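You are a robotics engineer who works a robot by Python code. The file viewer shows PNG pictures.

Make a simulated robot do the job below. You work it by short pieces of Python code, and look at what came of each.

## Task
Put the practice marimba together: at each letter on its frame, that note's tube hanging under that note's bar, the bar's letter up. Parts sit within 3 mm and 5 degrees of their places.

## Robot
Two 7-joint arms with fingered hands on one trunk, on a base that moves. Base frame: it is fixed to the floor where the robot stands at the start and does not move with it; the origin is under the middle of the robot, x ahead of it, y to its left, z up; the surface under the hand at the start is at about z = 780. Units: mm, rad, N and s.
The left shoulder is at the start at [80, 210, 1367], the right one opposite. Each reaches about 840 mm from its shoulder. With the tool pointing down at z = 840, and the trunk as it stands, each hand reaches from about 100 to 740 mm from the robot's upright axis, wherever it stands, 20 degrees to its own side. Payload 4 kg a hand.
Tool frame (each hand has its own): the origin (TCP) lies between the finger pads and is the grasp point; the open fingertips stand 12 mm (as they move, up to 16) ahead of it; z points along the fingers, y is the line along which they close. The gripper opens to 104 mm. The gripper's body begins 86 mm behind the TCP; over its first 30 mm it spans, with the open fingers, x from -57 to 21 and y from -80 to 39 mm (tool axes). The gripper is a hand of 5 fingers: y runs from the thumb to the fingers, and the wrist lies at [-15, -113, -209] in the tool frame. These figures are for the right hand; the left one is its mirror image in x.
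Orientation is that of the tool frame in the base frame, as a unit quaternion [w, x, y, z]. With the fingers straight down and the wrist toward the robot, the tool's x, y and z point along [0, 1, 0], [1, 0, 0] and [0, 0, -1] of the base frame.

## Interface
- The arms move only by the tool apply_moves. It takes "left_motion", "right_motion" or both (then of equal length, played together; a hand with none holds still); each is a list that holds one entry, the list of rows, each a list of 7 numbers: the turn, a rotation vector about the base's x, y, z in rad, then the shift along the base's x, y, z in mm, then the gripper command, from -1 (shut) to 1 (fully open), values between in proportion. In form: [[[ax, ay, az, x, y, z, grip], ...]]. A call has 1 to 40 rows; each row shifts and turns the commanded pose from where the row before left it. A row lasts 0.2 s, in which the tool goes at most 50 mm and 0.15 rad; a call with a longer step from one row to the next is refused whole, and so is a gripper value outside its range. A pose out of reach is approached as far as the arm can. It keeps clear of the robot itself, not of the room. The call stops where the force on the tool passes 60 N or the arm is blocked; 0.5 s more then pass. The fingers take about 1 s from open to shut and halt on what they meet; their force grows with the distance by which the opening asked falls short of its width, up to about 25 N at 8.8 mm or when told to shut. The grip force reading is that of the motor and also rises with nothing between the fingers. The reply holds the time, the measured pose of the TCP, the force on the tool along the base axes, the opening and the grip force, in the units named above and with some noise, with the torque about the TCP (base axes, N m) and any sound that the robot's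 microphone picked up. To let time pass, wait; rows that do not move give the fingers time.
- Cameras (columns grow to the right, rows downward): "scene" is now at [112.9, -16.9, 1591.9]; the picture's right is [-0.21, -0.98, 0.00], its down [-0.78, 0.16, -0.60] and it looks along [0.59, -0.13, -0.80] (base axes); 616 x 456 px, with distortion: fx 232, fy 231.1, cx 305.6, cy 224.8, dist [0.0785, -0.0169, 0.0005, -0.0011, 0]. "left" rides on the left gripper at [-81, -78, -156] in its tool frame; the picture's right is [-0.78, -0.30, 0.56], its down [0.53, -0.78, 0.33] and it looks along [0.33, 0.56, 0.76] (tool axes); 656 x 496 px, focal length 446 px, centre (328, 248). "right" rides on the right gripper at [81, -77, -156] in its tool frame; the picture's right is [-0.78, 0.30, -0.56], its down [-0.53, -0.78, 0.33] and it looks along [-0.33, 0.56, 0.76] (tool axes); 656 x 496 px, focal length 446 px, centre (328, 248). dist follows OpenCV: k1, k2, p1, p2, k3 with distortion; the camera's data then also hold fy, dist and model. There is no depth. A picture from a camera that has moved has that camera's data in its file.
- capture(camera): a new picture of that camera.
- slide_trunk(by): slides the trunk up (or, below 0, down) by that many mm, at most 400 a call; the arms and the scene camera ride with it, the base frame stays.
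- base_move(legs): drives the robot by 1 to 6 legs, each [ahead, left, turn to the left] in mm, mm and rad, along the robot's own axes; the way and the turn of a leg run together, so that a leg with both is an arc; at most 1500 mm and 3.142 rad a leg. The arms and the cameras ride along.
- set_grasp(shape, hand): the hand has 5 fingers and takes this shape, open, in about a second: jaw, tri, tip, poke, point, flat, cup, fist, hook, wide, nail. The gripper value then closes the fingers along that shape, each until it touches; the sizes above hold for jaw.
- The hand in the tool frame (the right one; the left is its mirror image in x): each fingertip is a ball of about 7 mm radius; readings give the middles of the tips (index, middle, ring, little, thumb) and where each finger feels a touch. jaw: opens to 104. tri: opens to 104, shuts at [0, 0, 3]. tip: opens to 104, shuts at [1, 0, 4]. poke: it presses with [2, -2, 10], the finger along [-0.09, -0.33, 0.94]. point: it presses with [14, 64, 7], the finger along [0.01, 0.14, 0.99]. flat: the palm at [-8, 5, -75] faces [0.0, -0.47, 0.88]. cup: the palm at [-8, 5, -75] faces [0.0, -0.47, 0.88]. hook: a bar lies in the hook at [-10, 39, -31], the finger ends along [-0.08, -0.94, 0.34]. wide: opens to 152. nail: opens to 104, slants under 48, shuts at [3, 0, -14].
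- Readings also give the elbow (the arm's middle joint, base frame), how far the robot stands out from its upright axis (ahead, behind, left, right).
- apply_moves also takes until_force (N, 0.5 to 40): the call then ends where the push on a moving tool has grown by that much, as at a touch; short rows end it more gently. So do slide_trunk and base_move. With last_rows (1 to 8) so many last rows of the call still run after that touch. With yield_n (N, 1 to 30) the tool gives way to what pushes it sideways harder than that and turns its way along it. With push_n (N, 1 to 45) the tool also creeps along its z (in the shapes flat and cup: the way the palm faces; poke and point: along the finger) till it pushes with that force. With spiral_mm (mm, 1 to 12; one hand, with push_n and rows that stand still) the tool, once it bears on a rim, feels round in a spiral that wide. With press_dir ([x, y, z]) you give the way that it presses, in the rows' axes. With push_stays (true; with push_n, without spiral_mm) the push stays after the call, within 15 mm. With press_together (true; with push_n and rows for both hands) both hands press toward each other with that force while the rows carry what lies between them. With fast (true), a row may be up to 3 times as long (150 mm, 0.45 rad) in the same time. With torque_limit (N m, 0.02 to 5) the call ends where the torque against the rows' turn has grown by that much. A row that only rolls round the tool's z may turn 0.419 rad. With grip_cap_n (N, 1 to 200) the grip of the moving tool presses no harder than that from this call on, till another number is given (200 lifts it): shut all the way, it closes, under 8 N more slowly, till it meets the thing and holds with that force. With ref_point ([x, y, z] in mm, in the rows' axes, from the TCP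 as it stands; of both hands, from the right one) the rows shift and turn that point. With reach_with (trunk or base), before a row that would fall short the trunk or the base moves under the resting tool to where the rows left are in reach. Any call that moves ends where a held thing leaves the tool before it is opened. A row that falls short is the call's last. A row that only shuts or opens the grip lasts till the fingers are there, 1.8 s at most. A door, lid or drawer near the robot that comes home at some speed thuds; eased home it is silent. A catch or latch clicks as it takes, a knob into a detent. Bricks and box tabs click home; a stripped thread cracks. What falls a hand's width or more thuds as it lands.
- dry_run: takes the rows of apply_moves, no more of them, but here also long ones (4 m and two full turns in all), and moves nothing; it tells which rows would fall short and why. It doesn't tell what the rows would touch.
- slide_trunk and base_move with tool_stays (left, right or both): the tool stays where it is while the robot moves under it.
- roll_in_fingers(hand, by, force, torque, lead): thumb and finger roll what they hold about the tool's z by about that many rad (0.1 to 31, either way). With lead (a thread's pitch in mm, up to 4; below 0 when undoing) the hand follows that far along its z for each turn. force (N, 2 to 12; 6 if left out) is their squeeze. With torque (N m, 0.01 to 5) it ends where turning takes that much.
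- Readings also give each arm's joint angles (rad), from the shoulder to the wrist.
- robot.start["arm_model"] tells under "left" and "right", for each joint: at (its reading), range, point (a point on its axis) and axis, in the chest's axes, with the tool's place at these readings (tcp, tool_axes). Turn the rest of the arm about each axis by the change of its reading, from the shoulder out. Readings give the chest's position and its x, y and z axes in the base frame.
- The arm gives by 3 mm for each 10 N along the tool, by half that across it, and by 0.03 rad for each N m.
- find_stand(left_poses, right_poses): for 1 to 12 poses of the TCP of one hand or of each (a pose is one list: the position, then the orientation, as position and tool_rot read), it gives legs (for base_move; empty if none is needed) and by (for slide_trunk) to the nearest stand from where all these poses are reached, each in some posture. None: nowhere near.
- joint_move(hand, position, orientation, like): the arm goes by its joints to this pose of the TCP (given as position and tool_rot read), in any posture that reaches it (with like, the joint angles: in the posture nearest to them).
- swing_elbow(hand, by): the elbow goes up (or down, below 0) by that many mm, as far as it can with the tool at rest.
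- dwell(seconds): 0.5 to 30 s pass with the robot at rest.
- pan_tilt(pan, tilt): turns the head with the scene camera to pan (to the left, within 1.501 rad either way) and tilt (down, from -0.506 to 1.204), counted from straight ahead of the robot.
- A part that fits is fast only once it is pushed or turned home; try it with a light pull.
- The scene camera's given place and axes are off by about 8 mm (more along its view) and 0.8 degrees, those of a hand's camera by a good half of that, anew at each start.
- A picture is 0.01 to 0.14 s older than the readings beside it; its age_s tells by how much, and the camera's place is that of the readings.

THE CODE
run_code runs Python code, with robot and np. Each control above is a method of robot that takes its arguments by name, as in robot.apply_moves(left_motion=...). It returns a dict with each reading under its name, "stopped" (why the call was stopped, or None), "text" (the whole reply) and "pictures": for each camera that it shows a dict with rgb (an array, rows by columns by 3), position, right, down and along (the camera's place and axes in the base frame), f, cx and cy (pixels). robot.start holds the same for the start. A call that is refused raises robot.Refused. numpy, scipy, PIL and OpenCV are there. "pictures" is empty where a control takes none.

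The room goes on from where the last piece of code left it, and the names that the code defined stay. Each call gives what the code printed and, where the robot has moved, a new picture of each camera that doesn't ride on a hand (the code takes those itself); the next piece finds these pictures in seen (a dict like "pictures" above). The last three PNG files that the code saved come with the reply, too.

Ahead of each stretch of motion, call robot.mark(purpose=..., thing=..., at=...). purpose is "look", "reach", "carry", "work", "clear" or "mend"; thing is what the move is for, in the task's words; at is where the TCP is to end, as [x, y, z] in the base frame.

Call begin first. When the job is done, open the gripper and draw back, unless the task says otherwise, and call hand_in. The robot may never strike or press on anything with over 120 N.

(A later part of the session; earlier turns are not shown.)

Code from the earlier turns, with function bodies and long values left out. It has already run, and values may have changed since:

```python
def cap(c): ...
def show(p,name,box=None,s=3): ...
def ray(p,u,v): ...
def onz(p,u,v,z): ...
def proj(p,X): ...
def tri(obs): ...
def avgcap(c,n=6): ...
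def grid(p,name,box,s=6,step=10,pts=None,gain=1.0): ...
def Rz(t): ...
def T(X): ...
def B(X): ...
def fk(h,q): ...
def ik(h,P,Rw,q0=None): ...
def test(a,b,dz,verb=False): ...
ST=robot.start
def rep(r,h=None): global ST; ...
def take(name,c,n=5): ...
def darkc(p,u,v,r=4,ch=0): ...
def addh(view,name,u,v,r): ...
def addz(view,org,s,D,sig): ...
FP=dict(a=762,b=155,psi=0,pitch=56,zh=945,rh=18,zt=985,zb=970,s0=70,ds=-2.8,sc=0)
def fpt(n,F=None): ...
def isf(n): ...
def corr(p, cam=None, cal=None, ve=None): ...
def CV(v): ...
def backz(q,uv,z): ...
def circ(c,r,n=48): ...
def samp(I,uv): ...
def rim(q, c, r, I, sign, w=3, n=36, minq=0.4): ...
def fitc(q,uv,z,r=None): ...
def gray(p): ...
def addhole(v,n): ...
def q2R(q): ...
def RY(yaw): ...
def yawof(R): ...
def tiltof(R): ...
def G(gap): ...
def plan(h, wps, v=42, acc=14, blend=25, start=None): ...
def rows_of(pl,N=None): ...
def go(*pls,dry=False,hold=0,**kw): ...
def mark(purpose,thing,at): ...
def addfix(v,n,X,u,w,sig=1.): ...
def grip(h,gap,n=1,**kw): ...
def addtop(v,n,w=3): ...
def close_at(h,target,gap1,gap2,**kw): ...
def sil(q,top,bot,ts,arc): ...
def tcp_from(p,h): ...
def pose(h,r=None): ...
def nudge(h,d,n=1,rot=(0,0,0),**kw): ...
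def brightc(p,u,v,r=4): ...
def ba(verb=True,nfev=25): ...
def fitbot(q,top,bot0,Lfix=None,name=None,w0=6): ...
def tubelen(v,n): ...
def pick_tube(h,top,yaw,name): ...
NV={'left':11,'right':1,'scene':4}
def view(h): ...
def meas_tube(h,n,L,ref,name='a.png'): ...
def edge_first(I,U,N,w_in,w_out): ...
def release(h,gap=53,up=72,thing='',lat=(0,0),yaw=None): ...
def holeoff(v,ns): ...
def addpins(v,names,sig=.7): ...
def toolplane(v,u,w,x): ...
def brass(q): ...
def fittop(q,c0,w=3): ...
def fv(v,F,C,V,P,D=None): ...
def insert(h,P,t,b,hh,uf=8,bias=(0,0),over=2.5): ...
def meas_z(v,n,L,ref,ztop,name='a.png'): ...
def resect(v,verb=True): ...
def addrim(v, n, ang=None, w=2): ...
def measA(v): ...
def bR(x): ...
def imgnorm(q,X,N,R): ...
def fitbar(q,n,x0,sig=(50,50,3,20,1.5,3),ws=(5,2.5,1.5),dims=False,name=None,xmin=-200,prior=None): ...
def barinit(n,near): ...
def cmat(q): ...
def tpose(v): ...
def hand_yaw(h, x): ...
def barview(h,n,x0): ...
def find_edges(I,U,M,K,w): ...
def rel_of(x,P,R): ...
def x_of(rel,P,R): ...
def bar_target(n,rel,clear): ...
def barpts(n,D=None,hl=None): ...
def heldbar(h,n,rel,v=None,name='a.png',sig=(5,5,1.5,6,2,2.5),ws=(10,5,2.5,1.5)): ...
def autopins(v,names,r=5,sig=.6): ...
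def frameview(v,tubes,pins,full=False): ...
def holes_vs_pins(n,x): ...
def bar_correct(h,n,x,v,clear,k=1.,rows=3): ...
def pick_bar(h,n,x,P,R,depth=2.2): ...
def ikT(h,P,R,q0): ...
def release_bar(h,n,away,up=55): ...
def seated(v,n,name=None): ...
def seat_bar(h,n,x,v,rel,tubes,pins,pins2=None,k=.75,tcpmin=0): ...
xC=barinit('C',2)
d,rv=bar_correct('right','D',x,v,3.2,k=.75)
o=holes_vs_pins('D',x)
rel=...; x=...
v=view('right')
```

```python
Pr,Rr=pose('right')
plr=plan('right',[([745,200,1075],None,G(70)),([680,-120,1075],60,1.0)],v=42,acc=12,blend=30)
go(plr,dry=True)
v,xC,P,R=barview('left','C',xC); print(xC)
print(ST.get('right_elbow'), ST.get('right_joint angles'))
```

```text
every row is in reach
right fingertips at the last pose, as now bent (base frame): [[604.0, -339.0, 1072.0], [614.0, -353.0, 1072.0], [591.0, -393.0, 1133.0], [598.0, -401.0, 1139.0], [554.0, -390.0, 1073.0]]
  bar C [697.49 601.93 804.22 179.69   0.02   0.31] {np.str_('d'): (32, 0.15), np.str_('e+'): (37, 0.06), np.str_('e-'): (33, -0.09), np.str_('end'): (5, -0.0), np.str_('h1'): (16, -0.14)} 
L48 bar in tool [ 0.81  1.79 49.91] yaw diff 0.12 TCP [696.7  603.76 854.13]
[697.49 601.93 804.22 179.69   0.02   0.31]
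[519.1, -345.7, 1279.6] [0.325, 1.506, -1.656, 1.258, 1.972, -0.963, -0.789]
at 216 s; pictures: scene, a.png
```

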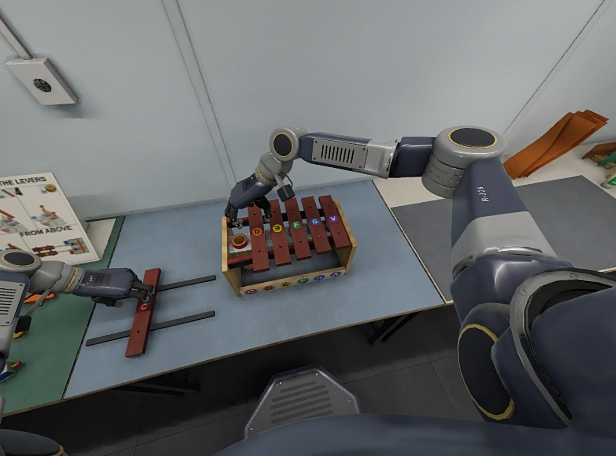

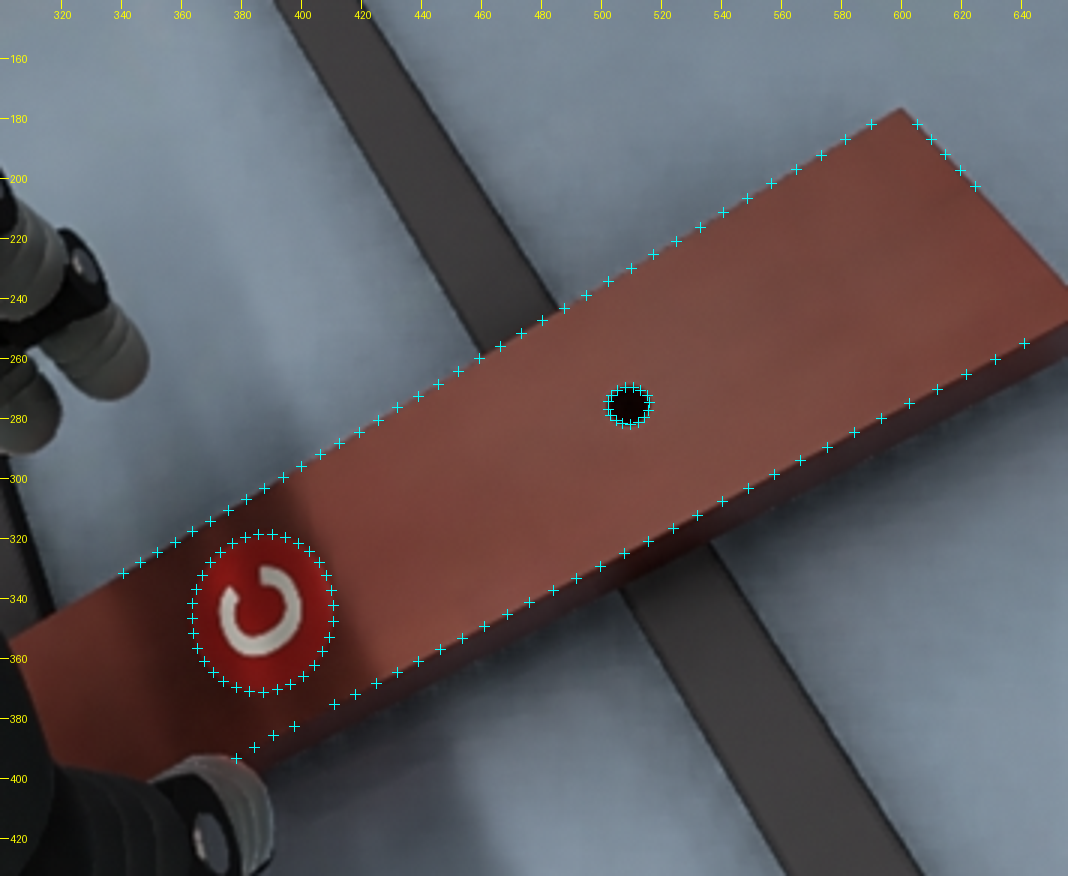

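```python
mark('clear','D bar',np.array([680,-120,1075.]))
r=go(plr)
v,xC,P,R=barview('left','C',xC); xC[4:]=0
v,x,rel=pick_bar('left','C',xC,P,R,depth=2.0)
```

```text
t=219.5 stopped=None
 right T=[ 677.48 -121.48 1075.4 ] F=[-0.4, 0.8, -0.2] tq=[-0.01, -0.03, -0.04] gap=98.0 gf=0.0
   right yaw 60.01 tilt [0.1, -0.26] q [1.457, 1.557, -1.6, 1.679, 2.072, -1.127, -0.965]
   ["right joints allow a turn about the tool's z of: [0.524, -2.443]"]
  bar C [698.66 599.66 803.66 179.69  -0.04   0.3 ] {np.str_('d'): (32, 0.23), np.str_('e+'): (37, 0.04), np.str_('e-'): (32, -0.05), np.str_('end'): (9, 0.07), np.str_('h1'): (16, -0.11)} 
L49 bar in tool [ 0.99  0.88 50.33] yaw diff 0.13 TCP [697.72 600.46 853.99]
t=223.4 stopped=None
 left T=[696.72 602.   803.5 ] F=[0.6, -1.0, 0.4] tq=[-0.02, 0.01, 0.05] gap=32.4 gf=20.2
[[-7.6, 24.5, 3.4], [7.8, 24.0, 4.9], [24.9, -7.5, -60.8], [35.8, -8.6, -67.0], [0.4, -23.8, 3.2]] [[-7.5, 19.4, 3.9], [7.6, 19.8, 3.7], None, None, [0.3, -20.4, 3.0]]
  bar C [697.86 599.96 804.58 180.04  -0.06   0.21] {np.str_('d'): (25, 0.23), np.str_('e+'): (31, 0.0), np.str_('e-'): (28, -0.07), np.str_('end'): (9, 0.08), np.str_('h1'): (16, -0.21)} 
  bar C [697.85 600.01 804.61 180.08  -0.01   0.24] {np.str_('d'): (25, 0.26), np.str_('e+'): (32, 0.02), np.str_('e-'): (41, -0.05), np.str_('end'): (9, 0.07), np.str_('h1'): (16, -0.21)} 
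L50 bar in tool [ 0.69 -1.03 -1.18] TCP [697.14 598.98 803.44] hand yaw -90.35
at 224 s; pictures: scene, a.png
```

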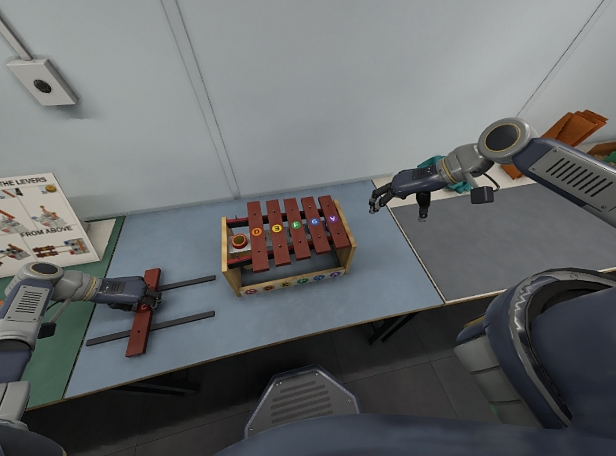

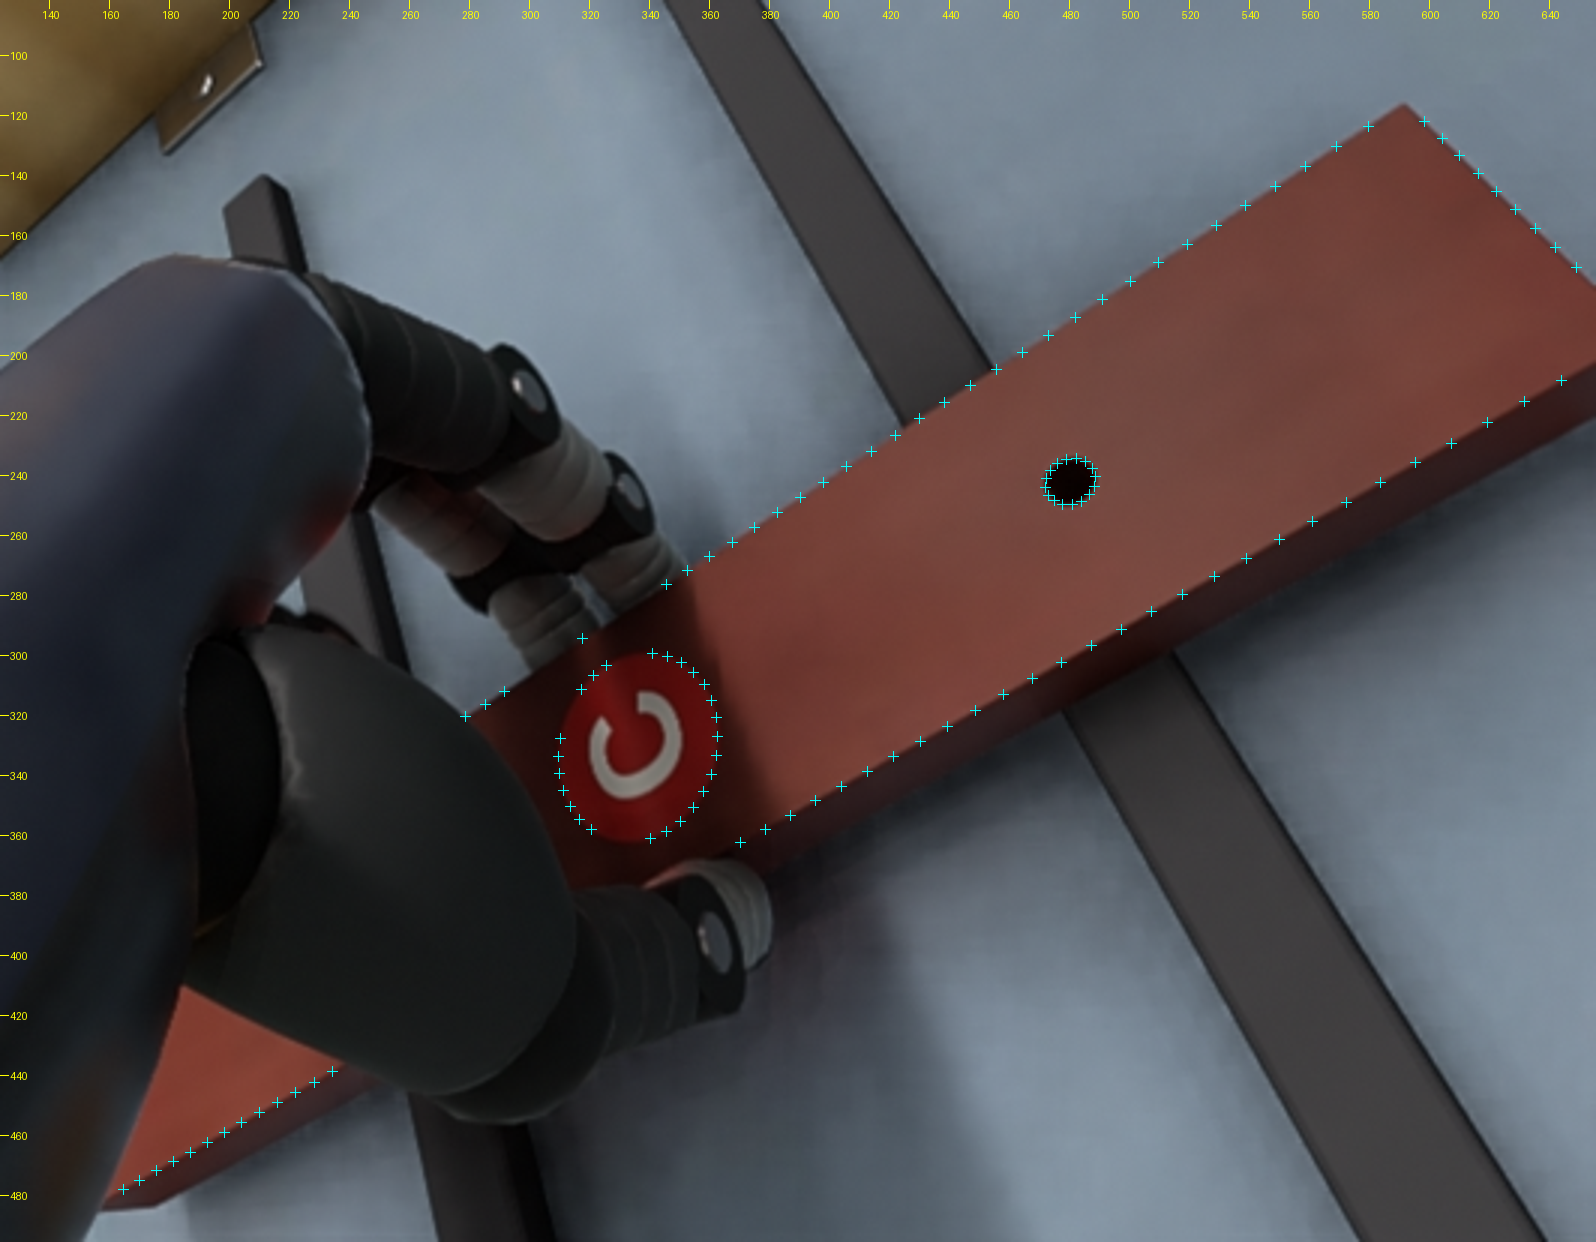

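```python
P,R=tpose(v)
at,Rt=bar_target('C',rel,9); print(at,yawof(Rt),tiltof(Rt))
P0=pose('left')[0]
pl=plan('left',[([P[0],P[1],P[2]+60],R),([705,540,1030],-90),([at[0],at[1],1032],Rt),(at,Rt)],v=38,acc=11,blend=22,start=(P,R))
go(pl,dry=True); print(pl['N'])
Y=pl['Y']; print(np.round(Y[::len(Y)//18,:3]))
```

```text
[ 764.54  291.9  1012.57] -90.67072150587282 [0.33 0.07 0.  ]
every row is in reach
left fingertips at the last pose, as now bent (base frame): [[802.0, -34.0, 1007.0], [819.0, -41.0, 1007.0], [844.0, -21.0, 1078.0], [856.0, -25.0, 1082.0], [829.0, 8.0, 1009.0]]
16
[[ 697.  599.  803.]
 [ 697.  599.  831.]
 [ 697.  598.  859.]
 [ 698.  591.  886.]
 [ 699.  582.  912.]
 [ 701.  572.  939.]
 [ 702.  563.  965.]
 [ 703.  554.  992.]
 [ 705.  544. 1018.]
 [ 709.  525. 1030.]
 [ 715.  498. 1030.]
 [ 722.  471. 1031.]
 [ 728.  443. 1031.]
 [ 735.  416. 1031.]
 [ 741.  389. 1031.]
 [ 748.  362. 1031.]
 [ 754.  334. 1032.]
 [ 761.  307. 1032.]
 [ 764.  293. 1019.]]
at 226 s; pictures: scene
```

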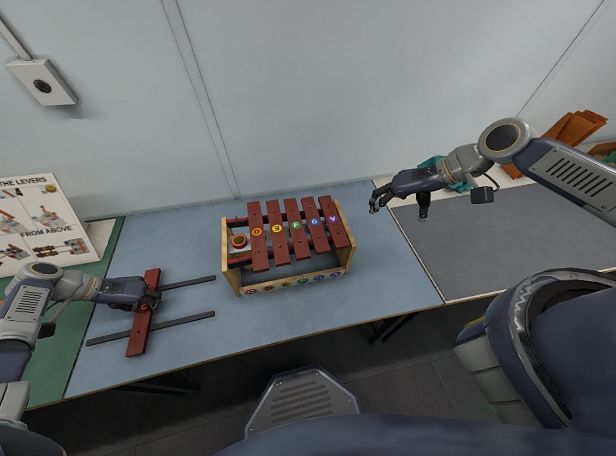

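```python
mark('carry','C bar',at-[0,0,24])
r=go(pl,hold=1)
v=view('left'); frameview(v,'',['ptD','ptE','ptF'])
v,x,rel=heldbar('left','C',rel,v); o=holes_vs_pins('C',x)
q=CV(v)
grid(q,'b.png',(0,0,656,496),2,50,pts=[proj(q,fpt(k)) for k in ['ptC','ptD','ptE','ptF','ptG','qtC']])
```

```text
t=230.5 stopped=None
 left T=[ 766.89  296.   1009.5 ] F=[0.2, 0.4, -1.2] tq=[-0.02, 0.0, 0.03] gap=32.8 gf=17.5
   left yaw -90.30 tilt [0.12, 0.12] q [0.606, 1.056, -1.134, 1.318, 1.496, -1.464, -1.007]
   ["left joints allow a turn about the tool's z of: [2.094, -2.269]"]

  pins [('ptD', [-2.2, 0.6], 195), ('ptE', [-1.8, 0.5], 174), ('ptF', [-1.5, 0.8], 140)]

  pins [('ptD', [-0.1, 0.0], 195), ('ptE', [-0.0, -0.2], 174), ('ptF', [0.0, 0.2], 140)]
resect L51 [ 0.82 -0.18 -0.28  0.27  0.53  0.08] n 12 []
  bar C [ 766.4   296.19 1011.76  179.99   -0.06    0.29] {np.str_('d'): (30, 0.26), np.str_('e+'): (33, -0.02), np.str_('e-'): (29, -0.07), np.str_('end'): (5, 0.06), np.str_('h1'): (14, -0.24)} 
  bar C [ 766.42  296.14 1011.74  179.95   -0.1     0.26] {np.str_('d'): (31, 0.28), np.str_('e+'): (34, -0.01), np.str_('e-'): (42, -0.03), np.str_('end'): (5, 0.08), np.str_('h1'): (14, -0.24)} 
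L51 bar in tool [ 0.92 -1.15 -0.93] TCP [ 765.49  295.01 1010.8 ] hand yaw -90.29
near hole-pin [1.16 2.94 7.1 ] far hole-pin [1.13 3.38 6.87] yaw err 0.18 pitch -0.10 roll 0.26
Traceback (most recent call last):
  File "code94", line 6, in <module>
    grid(q,'b.png',(0,0,656,496),2,50,pts=[proj(q,fpt(k)) for k in ['ptC','ptD','ptE','ptF','ptG','qtC']])
    ~~~~^^^^^^^^^^^^^^^^^^^^^^^^^^^^^^^^^^^^^^^^^^^^^^^^^^^^^^^^^^^^^^^^^^^^^^^^^^^^^^^^^^^^^^^^^^^^^^^^^^
  File "code2", line 44, in grid
    for u,v in pts:
        ^^^
ValueError: not enough values to unpack (expected 2, got 1)
at 231 s; pictures: scene, a.png
```

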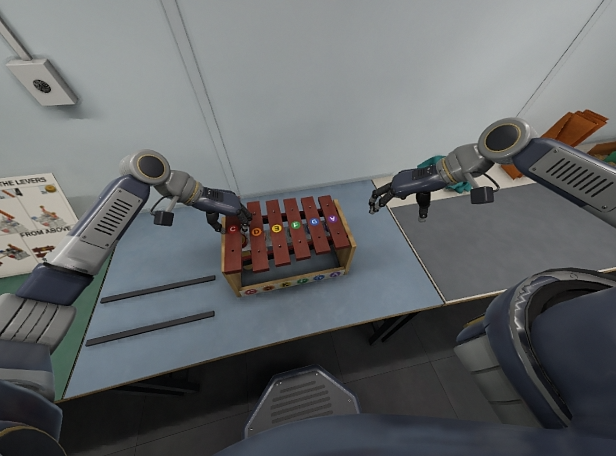

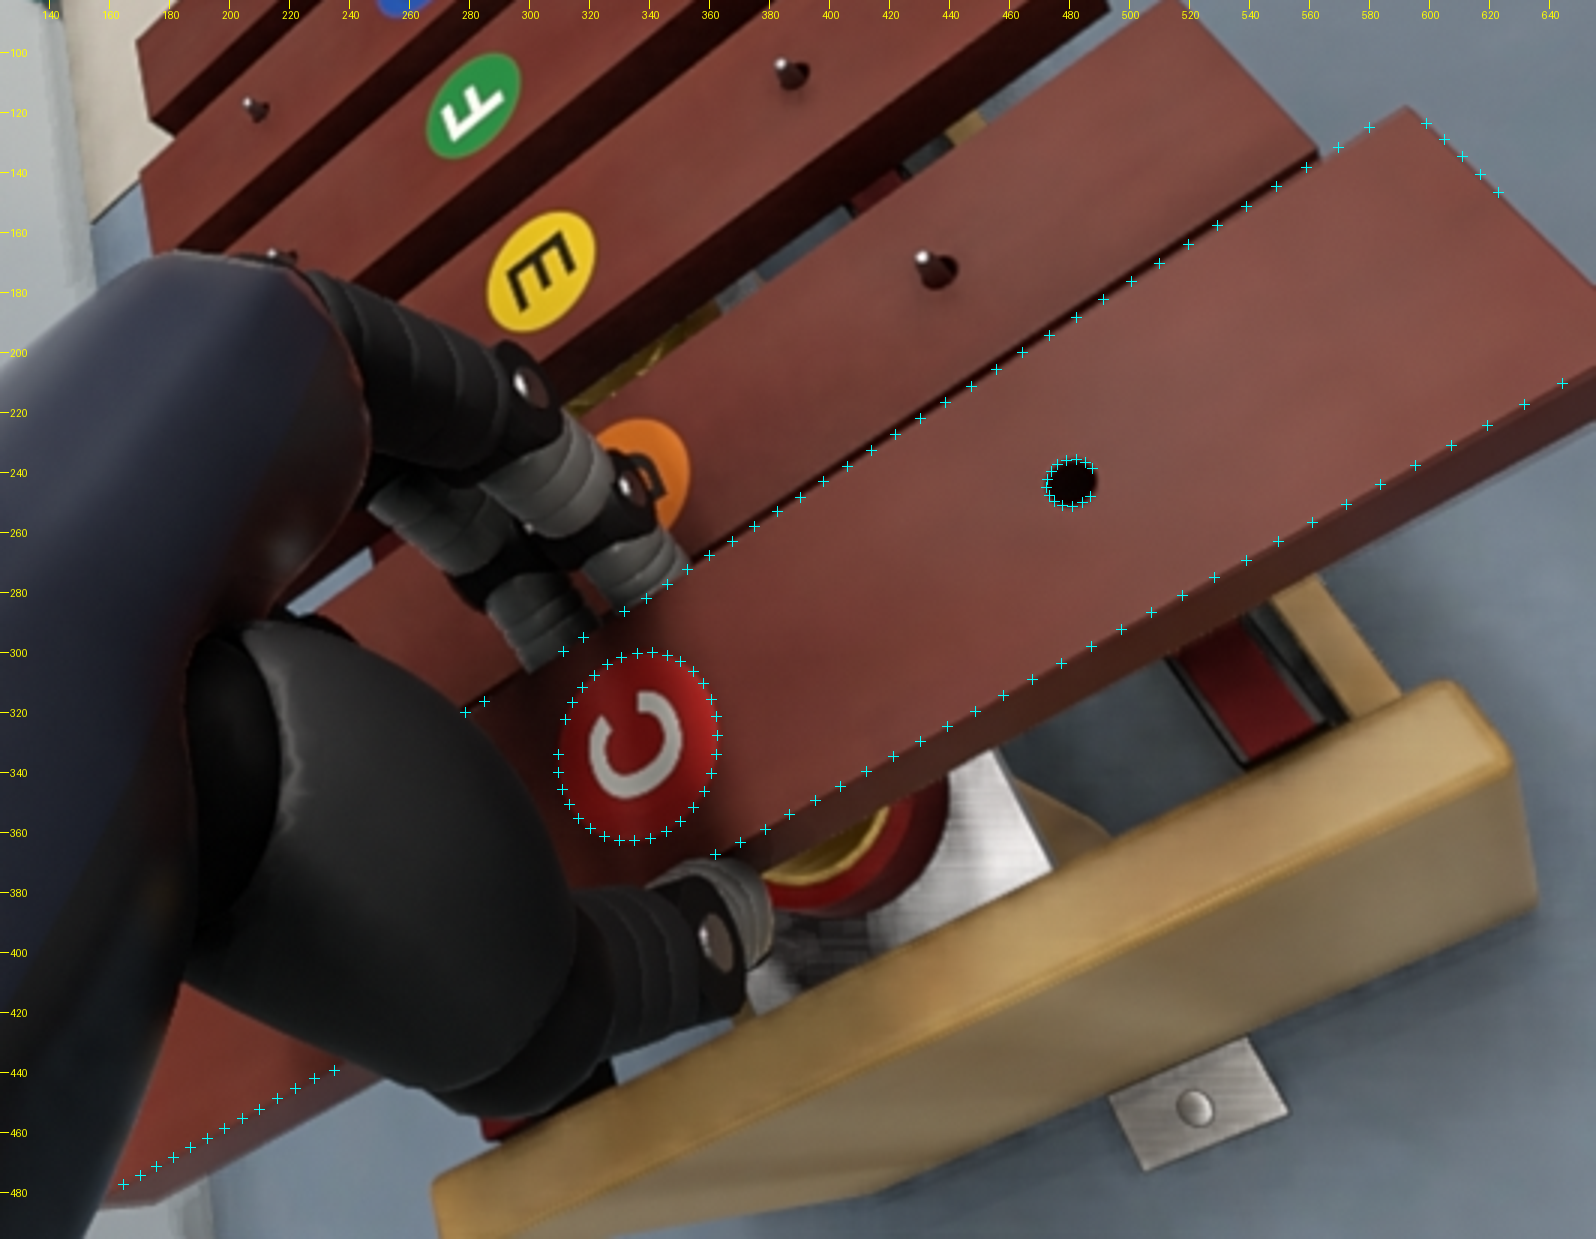

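```python
q=CV(v)
for k in ['ptC','ptD','ptE','ptF','ptG','ptA','qtC','qtD','qtE','qtF','qtG','qtA']: print(k,np.round(proj(q,fpt(k)),1).ravel())
frameview(v,'',['ptD','ptE','ptF','qtG','qtF'])
v,x,rel=heldbar('left','C',rel,v,name=None); o=holes_vs_pins('C',x)
q=CV(v)
grid(q,'b.png',(140,0,560,260),3,20,pts=[np.ravel(proj(q,fpt(k))) for k in ['ptC','ptD','ptE','ptF','ptG','qtF','qtG']])
xd=seated(v,'D'); xe=seated(v,'E')
```

```text
ptC [494.1 254.4]
ptD [430.9 168.1]
ptE [383.8 103.8]
ptF [347.3  54. ]
ptG [318.2  14.3]
ptA [294.5 -18. ]
qtC [252.7 395.5]
qtD [237. 302.]
qtE [224.4 227.6]
qtF [214.2 167. ]
qtG [205.8 116.6]
qtA [198.6  74.2]

  pins [('ptD', [-0.1, 0.0], 195), ('ptE', [-0.0, -0.2], 174), ('ptF', [0.0, 0.2], 140), ('qtG', [0.2, -0.1], 156), ('qtF', [-0.2, 0.0], 152)]

  pins [('ptD', [-0.1, 0.0], 195), ('ptE', [-0.0, -0.2], 174), ('ptF', [0.0, 0.2], 140), ('qtG', [0.2, -0.1], 156), ('qtF', [-0.2, 0.1], 152)]
resect L51 [ 0.84 -0.18 -0.29  0.28  0.45 -0.01] n 16 []
  bar C [ 766.4   296.19 1011.76  179.99   -0.06    0.3 ] {np.str_('d'): (30, 0.26), np.str_('e+'): (33, -0.02), np.str_('e-'): (29, -0.07), np.str_('end'): (5, 0.06), np.str_('h1'): (14, -0.24)} 
  bar C [ 766.41  296.15 1011.73  179.95   -0.1     0.27] {np.str_('d'): (30, 0.28), np.str_('e+'): (34, -0.01), np.str_('e-'): (42, -0.03), np.str_('end'): (5, 0.08), np.str_('h1'): (14, -0.24)} 
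L51 bar in tool [ 0.92 -1.14 -0.93] TCP [ 765.48  295.02 1010.8 ] hand yaw -90.28
near hole-pin [1.16 2.94 7.1 ] far hole-pin [1.12 3.4  6.86] yaw err 0.19 pitch -0.10 roll 0.27
  bar D [764.38 238.26 984.67 179.69  -0.49   0.06] {np.str_('d'): (15, 0.04), np.str_('e+'): (36, -0.04), np.str_('e-'): (34, -0.06), np.str_('end'): (11, 0.01), np.str_('h1'): (13, -0.22), np.str_('h2'): (0, -1.28)} 
D centre off [-0.63  1.29] underside - felt -0.64 yaw -0.08 pitch -0.49 roll 0.06
  bar E [764.09 180.76 984.84 179.32  -0.36   0.52] {np.str_('d'): (32, 0.03), np.str_('e+'): (37, 0.01), np.str_('e-'): (31, -0.11), np.str_('end'): (11, -0.08), np.str_('h1'): (13, -0.1)} 
E centre off [-0.7  -0.28] underside - felt -0.48 yaw -0.44 pitch -0.36 roll 0.52
at 231 s; pictures: b.png
```

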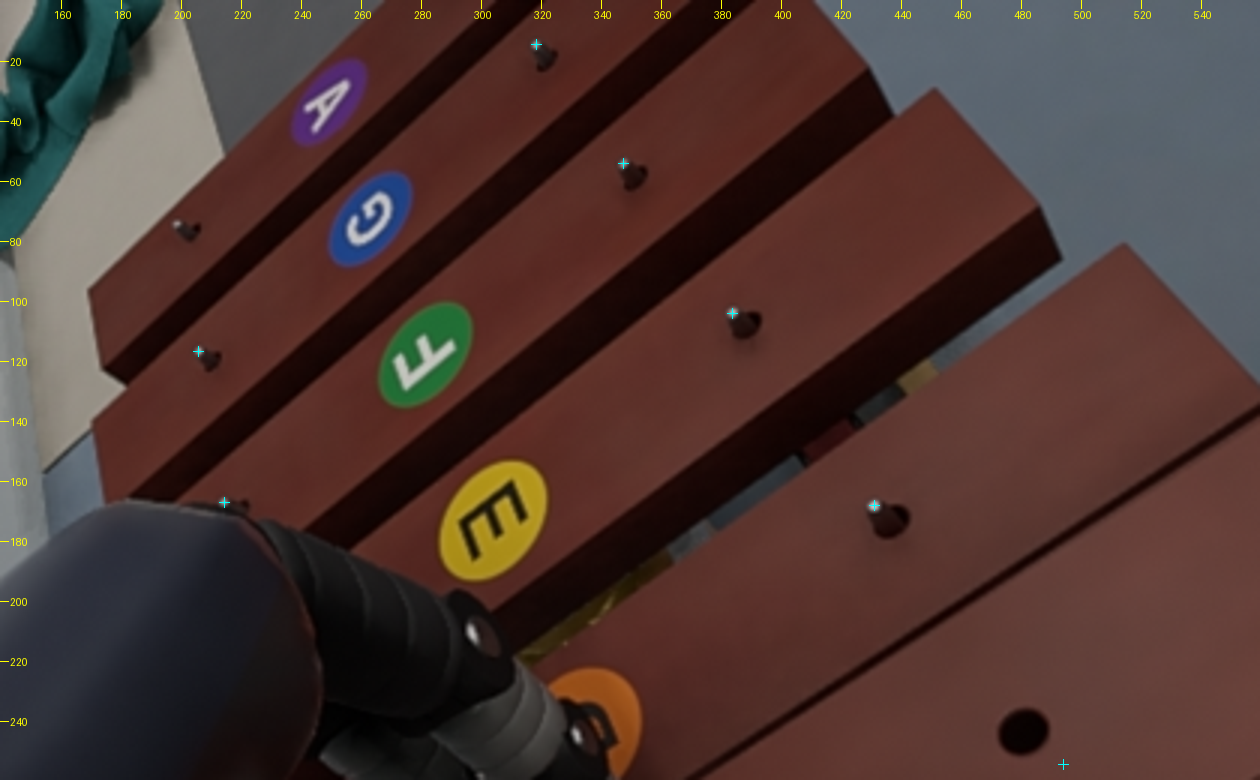

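```python
d,rv=bar_correct('left','C',x,v,3.2,k=.8)
r=nudge('left',d,3,rv)
PINS=['ptD','ptE','ptF','qtG','qtA']
v=view('left'); frameview(v,'',PINS)
v,x,rel=heldbar('left','C',rel,v); o=holes_vs_pins('C',x)
xd=seated(v,'D')
```

```text
correct [-0.93 -2.57 -3.79] [ 0.16 -0.08 -0.19]
t=234.2 stopped=None
 left T=[ 763.85  291.53 1008.6 ] F=[0.4, 0.1, -0.9] tq=[-0.01, 0.02, -0.01] gap=32.8 gf=18.3

  pins [('ptD', [-2.5, 1.5], 188), ('ptE', [-2.1, 1.5], 166), ('ptF', [-1.8, 1.8], 149), ('qtG', [-0.9, 1.2], 134), ('qtA', [-0.9, 1.1], 134)]

  pins [('ptD', [-0.1, -0.0], 188), ('ptE', [-0.1, -0.1], 166), ('ptF', [-0.1, 0.2], 149), ('qtG', [0.2, -0.0], 134), ('qtA', [0.0, -0.1], 134)]
resect L52 [ 0.91 -0.49 -0.72  0.61  0.38  0.03] n 16 []
  bar C [ 764.04  292.66 1008.58  181.54   -0.1     0.28] {np.str_('d'): (29, 0.28), np.str_('e+'): (31, -0.05), np.str_('e-'): (31, -0.04), np.str_('end'): (9, 0.07), np.str_('h1'): (16, -0.19)} 
  bar C [ 764.03  292.69 1008.6   181.56   -0.07    0.31] {np.str_('d'): (29, 0.28), np.str_('e+'): (31, -0.05), np.str_('e-'): (43, -0.03), np.str_('end'): (9, 0.06), np.str_('h1'): (16, -0.19)} 
L52 bar in tool [ 0.51 -1.49 -1.05] TCP [ 763.51  291.2  1007.55] hand yaw -90.26
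near hole-pin [-1.19 -2.49  3.94] far hole-pin [-1.28  1.88  3.76] yaw err 1.80 pitch -0.07 roll 0.31
  bar D [764.1  238.8  985.87 181.31   1.26  -2.06] {np.str_('d'): (14, -0.14), np.str_('e+'): (31, -0.03), np.str_('e-'): (22, 0.05), np.str_('end'): (7, -0.25), np.str_('h1'): (7, 0.1)} 
D centre off [-0.91  1.82] underside - felt 0.55 yaw 1.55 pitch 1.26 roll -2.06
at 235 s; pictures: scene, a.png
```

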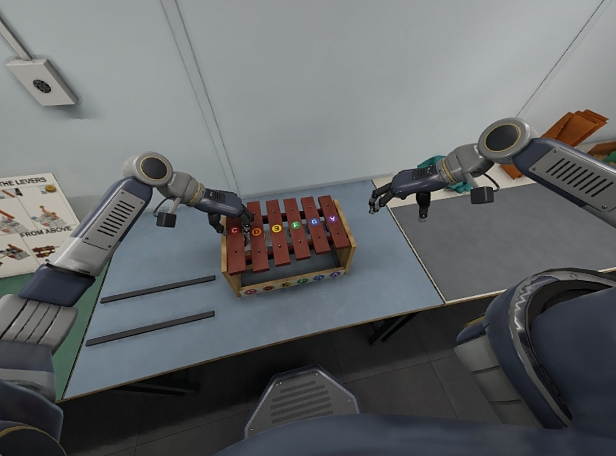

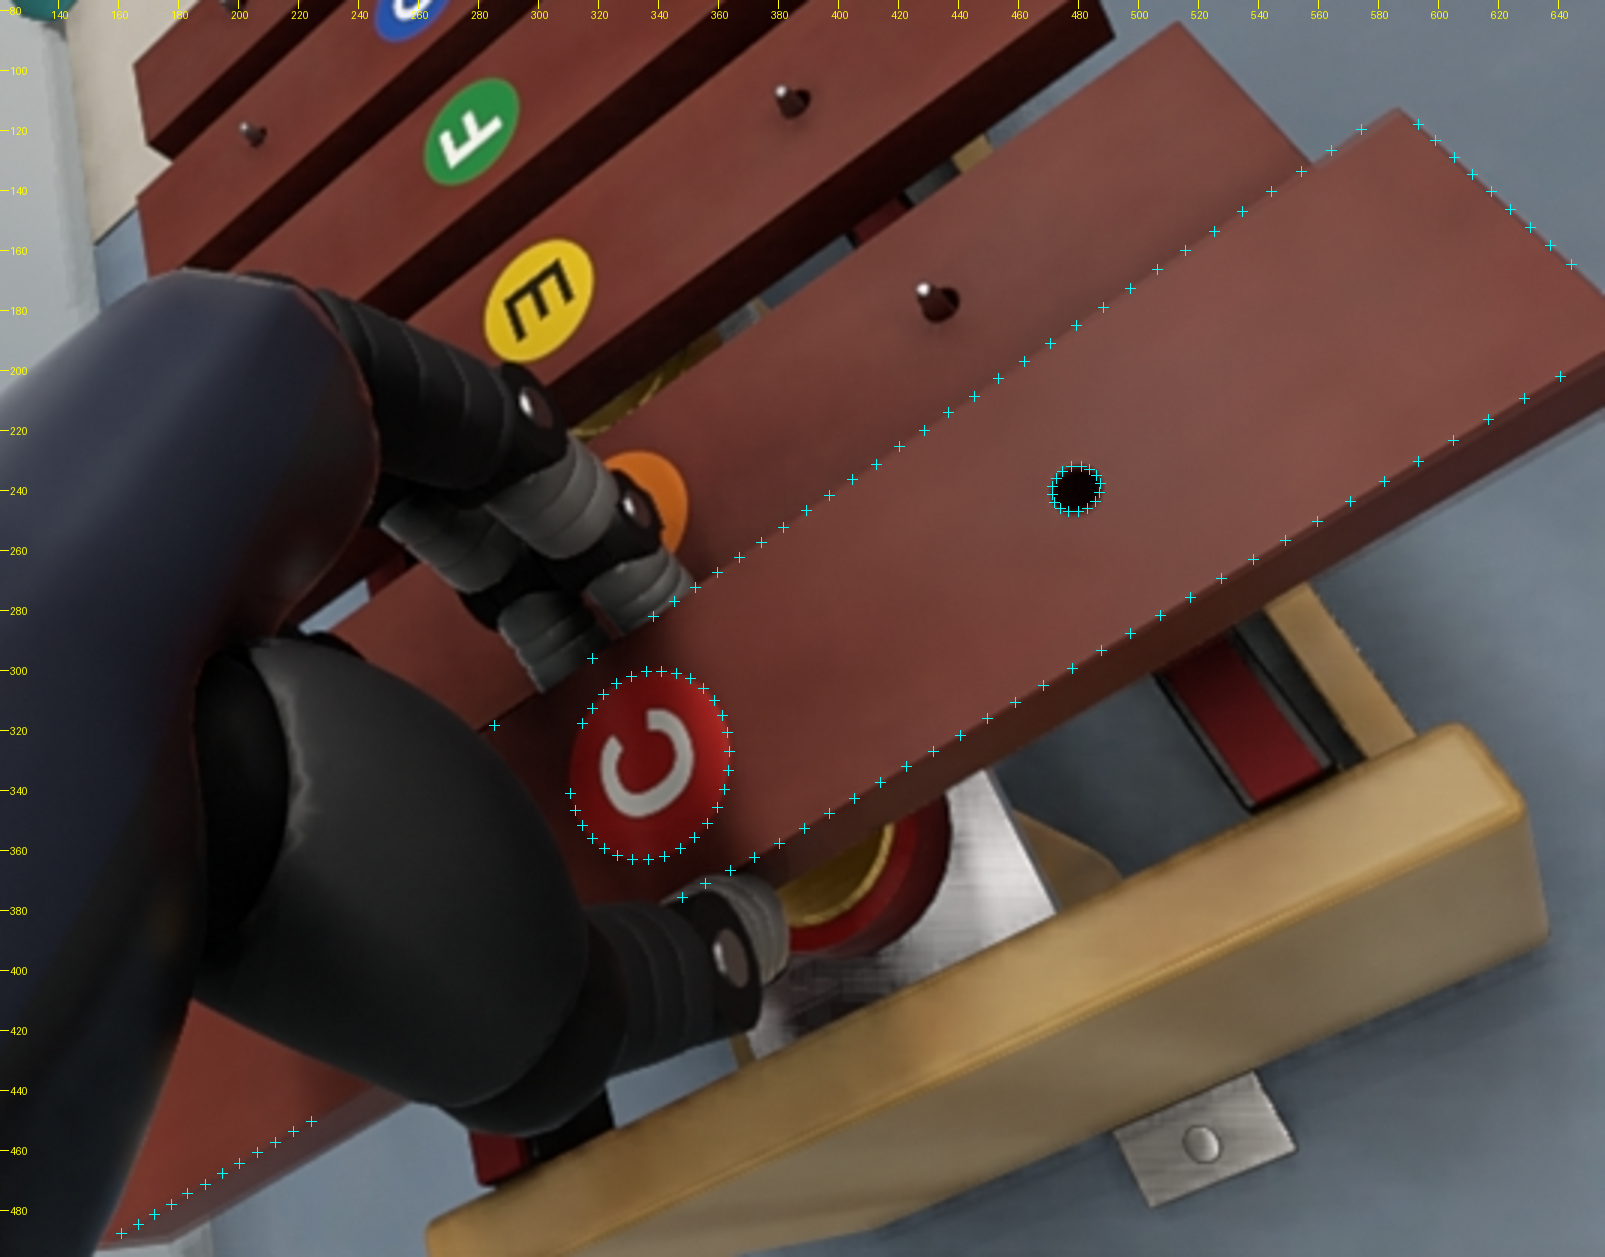

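```python
import time
print(r['left_fingertips'], r.get('left_touch'))
for i in range(2):
    v=view('left'); frameview(v,'',PINS)
    v,x,rel=heldbar('left','C',rel,v,name=None); o=holes_vs_pins('C',x)
    time.sleep(.3)
```

```text
[[-7.7, 23.8, 3.9], [9.0, 23.9, 3.9], [26.0, -4.1, -65.8], [36.6, -4.5, -70.2], [-0.8, -25.2, 2.5]] [[-8.1, 19.7, 3.7], [9.6, 19.0, 3.4], None, None, [-1.3, -20.6, 2.9]]

  pins [('ptD', [-2.5, 1.6], 200), ('ptE', [-2.2, 1.9], 184), ('ptF', [-1.9, 1.7], 168), ('qtG', [-1.1, 1.1], 157), ('qtA', [-1.1, 1.2], 157)]

  pins [('ptD', [-0.0, -0.1], 200), ('ptE', [-0.1, 0.2], 184), ('ptF', [-0.1, 0.1], 168), ('qtG', [0.1, -0.1], 157), ('qtA', [0.0, -0.0], 157)]
resect L53 [ 0.93 -0.58 -0.62  0.5   0.55 -0.03] n 16 []
  bar C [ 764.79  292.23 1008.44  179.08   -0.07   -0.12] {np.str_('d'): (29, 0.21), np.str_('e+'): (33, -0.02), np.str_('e-'): (9, 0.51), np.str_('end'): (8, 0.01), np.str_('h1'): (16, -0.27)} 
  bar C [ 764.84  292.22 1008.34  178.95   -0.19    0.41] {np.str_('d'): (29, 0.2), np.str_('e+'): (33, -0.05), np.str_('e-'): (40, -0.04), np.str_('end'): (8, 0.08), np.str_('h1'): (15, -0.15)} 
L53 bar in tool [ 1.33 -1.2  -0.77] TCP [ 763.51  291.03 1007.56] hand yaw -90.27
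near hole-pin [-0.43  0.19  3.82] far hole-pin [-0.48 -1.8   3.35] yaw err -0.82 pitch -0.19 roll 0.41

  pins [('ptD', [-2.5, 1.6], 189), ('ptE', [-2.2, 2.0], 173), ('ptF', [-1.9, 1.7], 156), ('qtG', [-1.1, 1.1], 149), ('qtA', [-1.1, 1.2], 149)]

  pins [('ptD', [-0.0, -0.1], 189), ('ptE', [-0.1, 0.3], 173), ('ptF', [-0.1, 0.1], 156), ('qtG', [0.1, -0.1], 149), ('qtA', [0.0, -0.0], 149)]
resect L54 [ 0.92 -0.6  -0.63  0.51  0.56 -0.05] n 16 []
  bar C [ 764.59  292.32 1008.29  180.14    0.32    0.36] {np.str_('d'): (29, 0.28), np.str_('e+'): (29, 0.02), np.str_('e-'): (29, -0.09), np.str_('end'): (8, 0.09), np.str_('h1'): (14, -0.23)} 
  bar C [ 764.59  292.31 1008.31  180.14    0.33    0.36] {np.str_('d'): (29, 0.29), np.str_('e+'): (30, 0.02), np.str_('e-'): (41, -0.05), np.str_('end'): (8, 0.09), np.str_('h1'): (14, -0.23)} 
L54 bar in tool [ 1.08 -1.3  -0.75] TCP [ 763.5   291.02 1007.56] hand yaw -90.27
near hole-pin [-0.55 -1.15  3.16] far hole-pin [-0.59 -0.24  3.95] yaw err 0.37 pitch 0.33 roll 0.36
at 239 s; pictures: none, as the robot has not moved
```

```python
import io,contextlib
def quick(h='left',n='C'):
    global rel
    NV[h]+=1; vv=h[0].upper()+str(NV[h]); take(vv,h,1)
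    with contextlib.redirect_stdout(io.StringIO()):
        frameview(vv,'',PINS)
        vv,xx,rr=heldbar(h,n,rel0,vv,name=None); o=holes_vs_pins(n,xx)
    return vv,xx,rr,o
rel0=rel
for i in range(8):
    vv,xx,rr,o=quick()
    print(vv,ST.get('time_s'),np.round(xx,2),o['pt'],o['qt'])
print(ST['text'])
```

```text
L55 234.2 [ 764.57  292.33 1008.36  180.11    0.28    0.36] [-0.58 -1.1   3.27] [-0.62 -0.25  3.95]
L56 234.2 [ 764.61  292.28 1008.23  180.12    0.26    0.38] [-0.55 -1.16  3.16] [-0.58 -0.3   3.8 ]
L57 234.2 [ 764.58  292.33 1008.36  180.12    0.26    0.38] [-0.58 -1.11  3.28] [-0.61 -0.25  3.93]
L58 234.2 [ 764.58  292.31 1008.3   180.11    0.26    0.38] [-0.58 -1.13  3.24] [-0.61 -0.28  3.86]
L59 234.2 [ 764.56  292.33 1008.36  180.17    0.41    0.41] [-0.56 -1.18  3.11] [-0.6 -0.2  4.1]
L60 234.2 [ 764.6   292.29 1008.28  180.08    0.24    0.36] [-0.56 -1.11  3.24] [-0.6  -0.34  3.82]
L61 234.2 [ 764.89  292.13 1008.02  179.22   -0.      0.73] [-0.34 -0.31  3.27] [-0.38 -1.64  3.26]
L62 234.2 [ 764.78  292.23 1008.13  179.11   -0.14    0.79] [-0.48 -0.09  3.55] [-0.53 -1.68  3.21]
time_s: 234.2
left_position: [817.4, -17.5, 1008.6]
left_tool_rot: [-0.003, 0.981, -0.194, -0.001]
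left_force: [0.4, 0.1, -0.9]
left_torque: [-0.01, 0.02, -0.01]
left_finger_gap: 32.8
left_grasp_force: 18.3
left_shape: tri
left_fingertips: [[-7.7, 23.8, 3.9], [9.0, 23.9, 3.9], [26.0, -4.1, -65.8], [36.6, -4.5, -70.2], [-0.8, -25.2, 2.5]]
left_touch: [[-8.1, 19.7, 3.7], [9.6, 19.0, 3.4], -, -, [-1.3, -20.6, 2.9]]
left_joint angles: [0.6, 1.047, -1.14, 1.325, 1.487, -1.456, -1.0]
left_elbow: [714.5, 325.8, 1139.7]
right_position: [581.8, -367.6, 1075.1]
right_tool_rot: [0.002, 0.439, 0.899, 0.001]
right_force: [0.9, -0.3, 0.0]
right_torque: [-0.02, 0.0, 0.0]
right_finger_gap: 98.0
right_grasp_force: 0.2
right_shape: tri
right_fingertips: [[9.0, 58.2, 2.7], [-9.1, 58.4, 4.8], [-25.1, -6.7, -56.4], [-37.2, -8.1, -61.4], [0.4, -59.1, 0.9]]
right_joint angles: [1.459, 1.557, -1.6, 1.684, 2.07, -1.126, -0.962]
right_elbow: [198.5, -414.0, 1293.7]
left joints allow a turn about the tool's z of: [2.094, -2.269]
trunk travel left (down, up): [-672.0, 168.0]
robot x, y, heading: [310.6, 93.7, -0.399]
stands out: [574.0, 270.0, 446.0, 566.0]
chest position: [313.8, 91.1, 1296.6]
chest axes: [[0.9223, -0.3866, -0.0027], [0.3866, 0.9223, 0.0007], [0.0022, -0.0017, 1.0]]
head pan, tilt: [-0.208, 0.92]
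at 247 s; pictures: none, as the robot has not moved
```

```python
v,x,rel,o=quick(); print(x,o)
worst=max(np.hypot(*o['pt'][:2]),np.hypot(*o['qt'][:2])); print('worst',worst)
if worst<1.95:
    x2=x.copy(); ye=(x[3]-np.degrees(FP['psi']))%360-180; x2[3]=x[3]-0.45*ye   # correct only about half of the wobble
    v,x,rel,ok=seat_bar('left','C',x2,v,rel,'',PINS,k=.5,tcpmin=989.8)
    print(ok,ST['left_force'],ST['left_fingertips'])
```

```text
[ 764.34  292.36 1008.35  179.99    0.19    0.49] {'pt': array([-0.84, -0.96,  3.37]), 'qt': array([-0.87, -0.41,  3.82])}
worst 1.271517133286875
correct [  0.44   0.31 -11.1 ] [ 0.29  0.15 -0.12]
t=251.6 stopped=None
 left T=[765.49 293.6  997.7 ] F=[-0.6, -0.9, -1.2] tq=[0.0, -0.01, 0.01] gap=32.8 gf=17.2

  pins [('ptD', [-4.1, 0.4], 204), ('ptE', [-3.6, 0.4], 185), ('ptF', [-3.1, -0.1], 163), ('qtG', [-2.7, -0.1], 158), ('qtA', [-2.4, -0.2], 132)]

  pins [('ptD', [-0.2, 0.2], 204), ('ptE', [-0.1, 0.2], 185), ('ptF', [0.0, -0.2], 163), ('qtG', [-0.1, -0.1], 158), ('qtA', [0.1, -0.1], 132)]
resect L64 [ 1.67 -0.21 -0.01 -0.43  1.01 -0.3 ] n 16 []
  bar C [764.92 293.69 997.14 179.81  -0.18   0.57] {np.str_('d'): (31, 0.25), np.str_('e+'): (34, -0.08), np.str_('e-'): (29, -0.06), np.str_('end'): (7, 0.21), np.str_('h1'): (10, -0.28)} 
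  bar C [764.95 293.66 997.11 179.77  -0.24   0.56] {np.str_('d'): (31, 0.24), np.str_('e+'): (35, -0.08), np.str_('e-'): (41, -0.02), np.str_('end'): (7, 0.21), np.str_('h1'): (10, -0.08)} 
L64 bar in tool [ 0.8  -1.17 -0.55] TCP [764.13 292.51 996.55] hand yaw -90.78
near hole-pin [-0.34  0.59 -7.35] far hole-pin [-0.37  0.6  -7.94] yaw err 0.00 pitch -0.24 roll 0.56
t=254.8 stopped=None
 left T=[764.54 294.07 990.2 ] F=[0.3, 1.5, 0.9] tq=[-0.07, 0.05, -0.01] gap=32.8 gf=18.0

  pins [('ptD', [-4.2, -0.4], 156), ('ptE', [-4.1, 0.2], 174), ('ptF', [-3.7, 0.7], 138), ('qtG', [-2.5, 0.3], 143), ('qtA', [-2.4, 0.4], 140)]

  pins [('ptD', [-1.2, -0.1], 196), ('ptE', [-0.5, 0.1], 174), ('ptF', [-0.3, 0.4], 138), ('qtG', [0.1, -0.0], 143), ('qtA', [0.0, 0.0], 140)]
resect L65 [ 2.09  0.23 -0.89  0.37  0.42  0.19] n 16 []
  bar C [764.63 292.6  989.91 179.87   0.31   0.4 ] {np.str_('d'): (31, 0.27), np.str_('e+'): (32, -0.02), np.str_('e-'): (26, -0.08), np.str_('end'): (6, 0.23), np.str_('h1'): (13, -0.21)} 
  bar C [764.68 292.55 989.82 179.85   0.28   0.47] {np.str_('d'): (31, 0.26), np.str_('e+'): (33, -0.04), np.str_('e-'): (42, -0.06), np.str_('end'): (7, 0.14), np.str_('h1'): (13, -0.15)} 
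L65 bar in tool [ 0.74 -1.39 -0.66] TCP [763.92 291.18 989.15] hand yaw -90.78
near hole-pin [ -0.48  -0.59 -15.27] far hole-pin [ -0.51  -0.37 -14.59] yaw err 0.09 pitch 0.28 roll 0.47
underside - felt 4.507308394213396 [[-9.1, 19.7, 4.4], [7.6, 22.4, 4.3], None, None, [-0.7, -20.7, 3.6]]
True [0.3, 1.5, 0.9] [[-8.8, 23.4, 4.2], [9.0, 23.9, 3.9], [26.0, -4.1, -65.8], [36.6, -4.5, -70.2], [-0.8, -25.2, 2.5]]
at 255 s; pictures: scene, a.png
```

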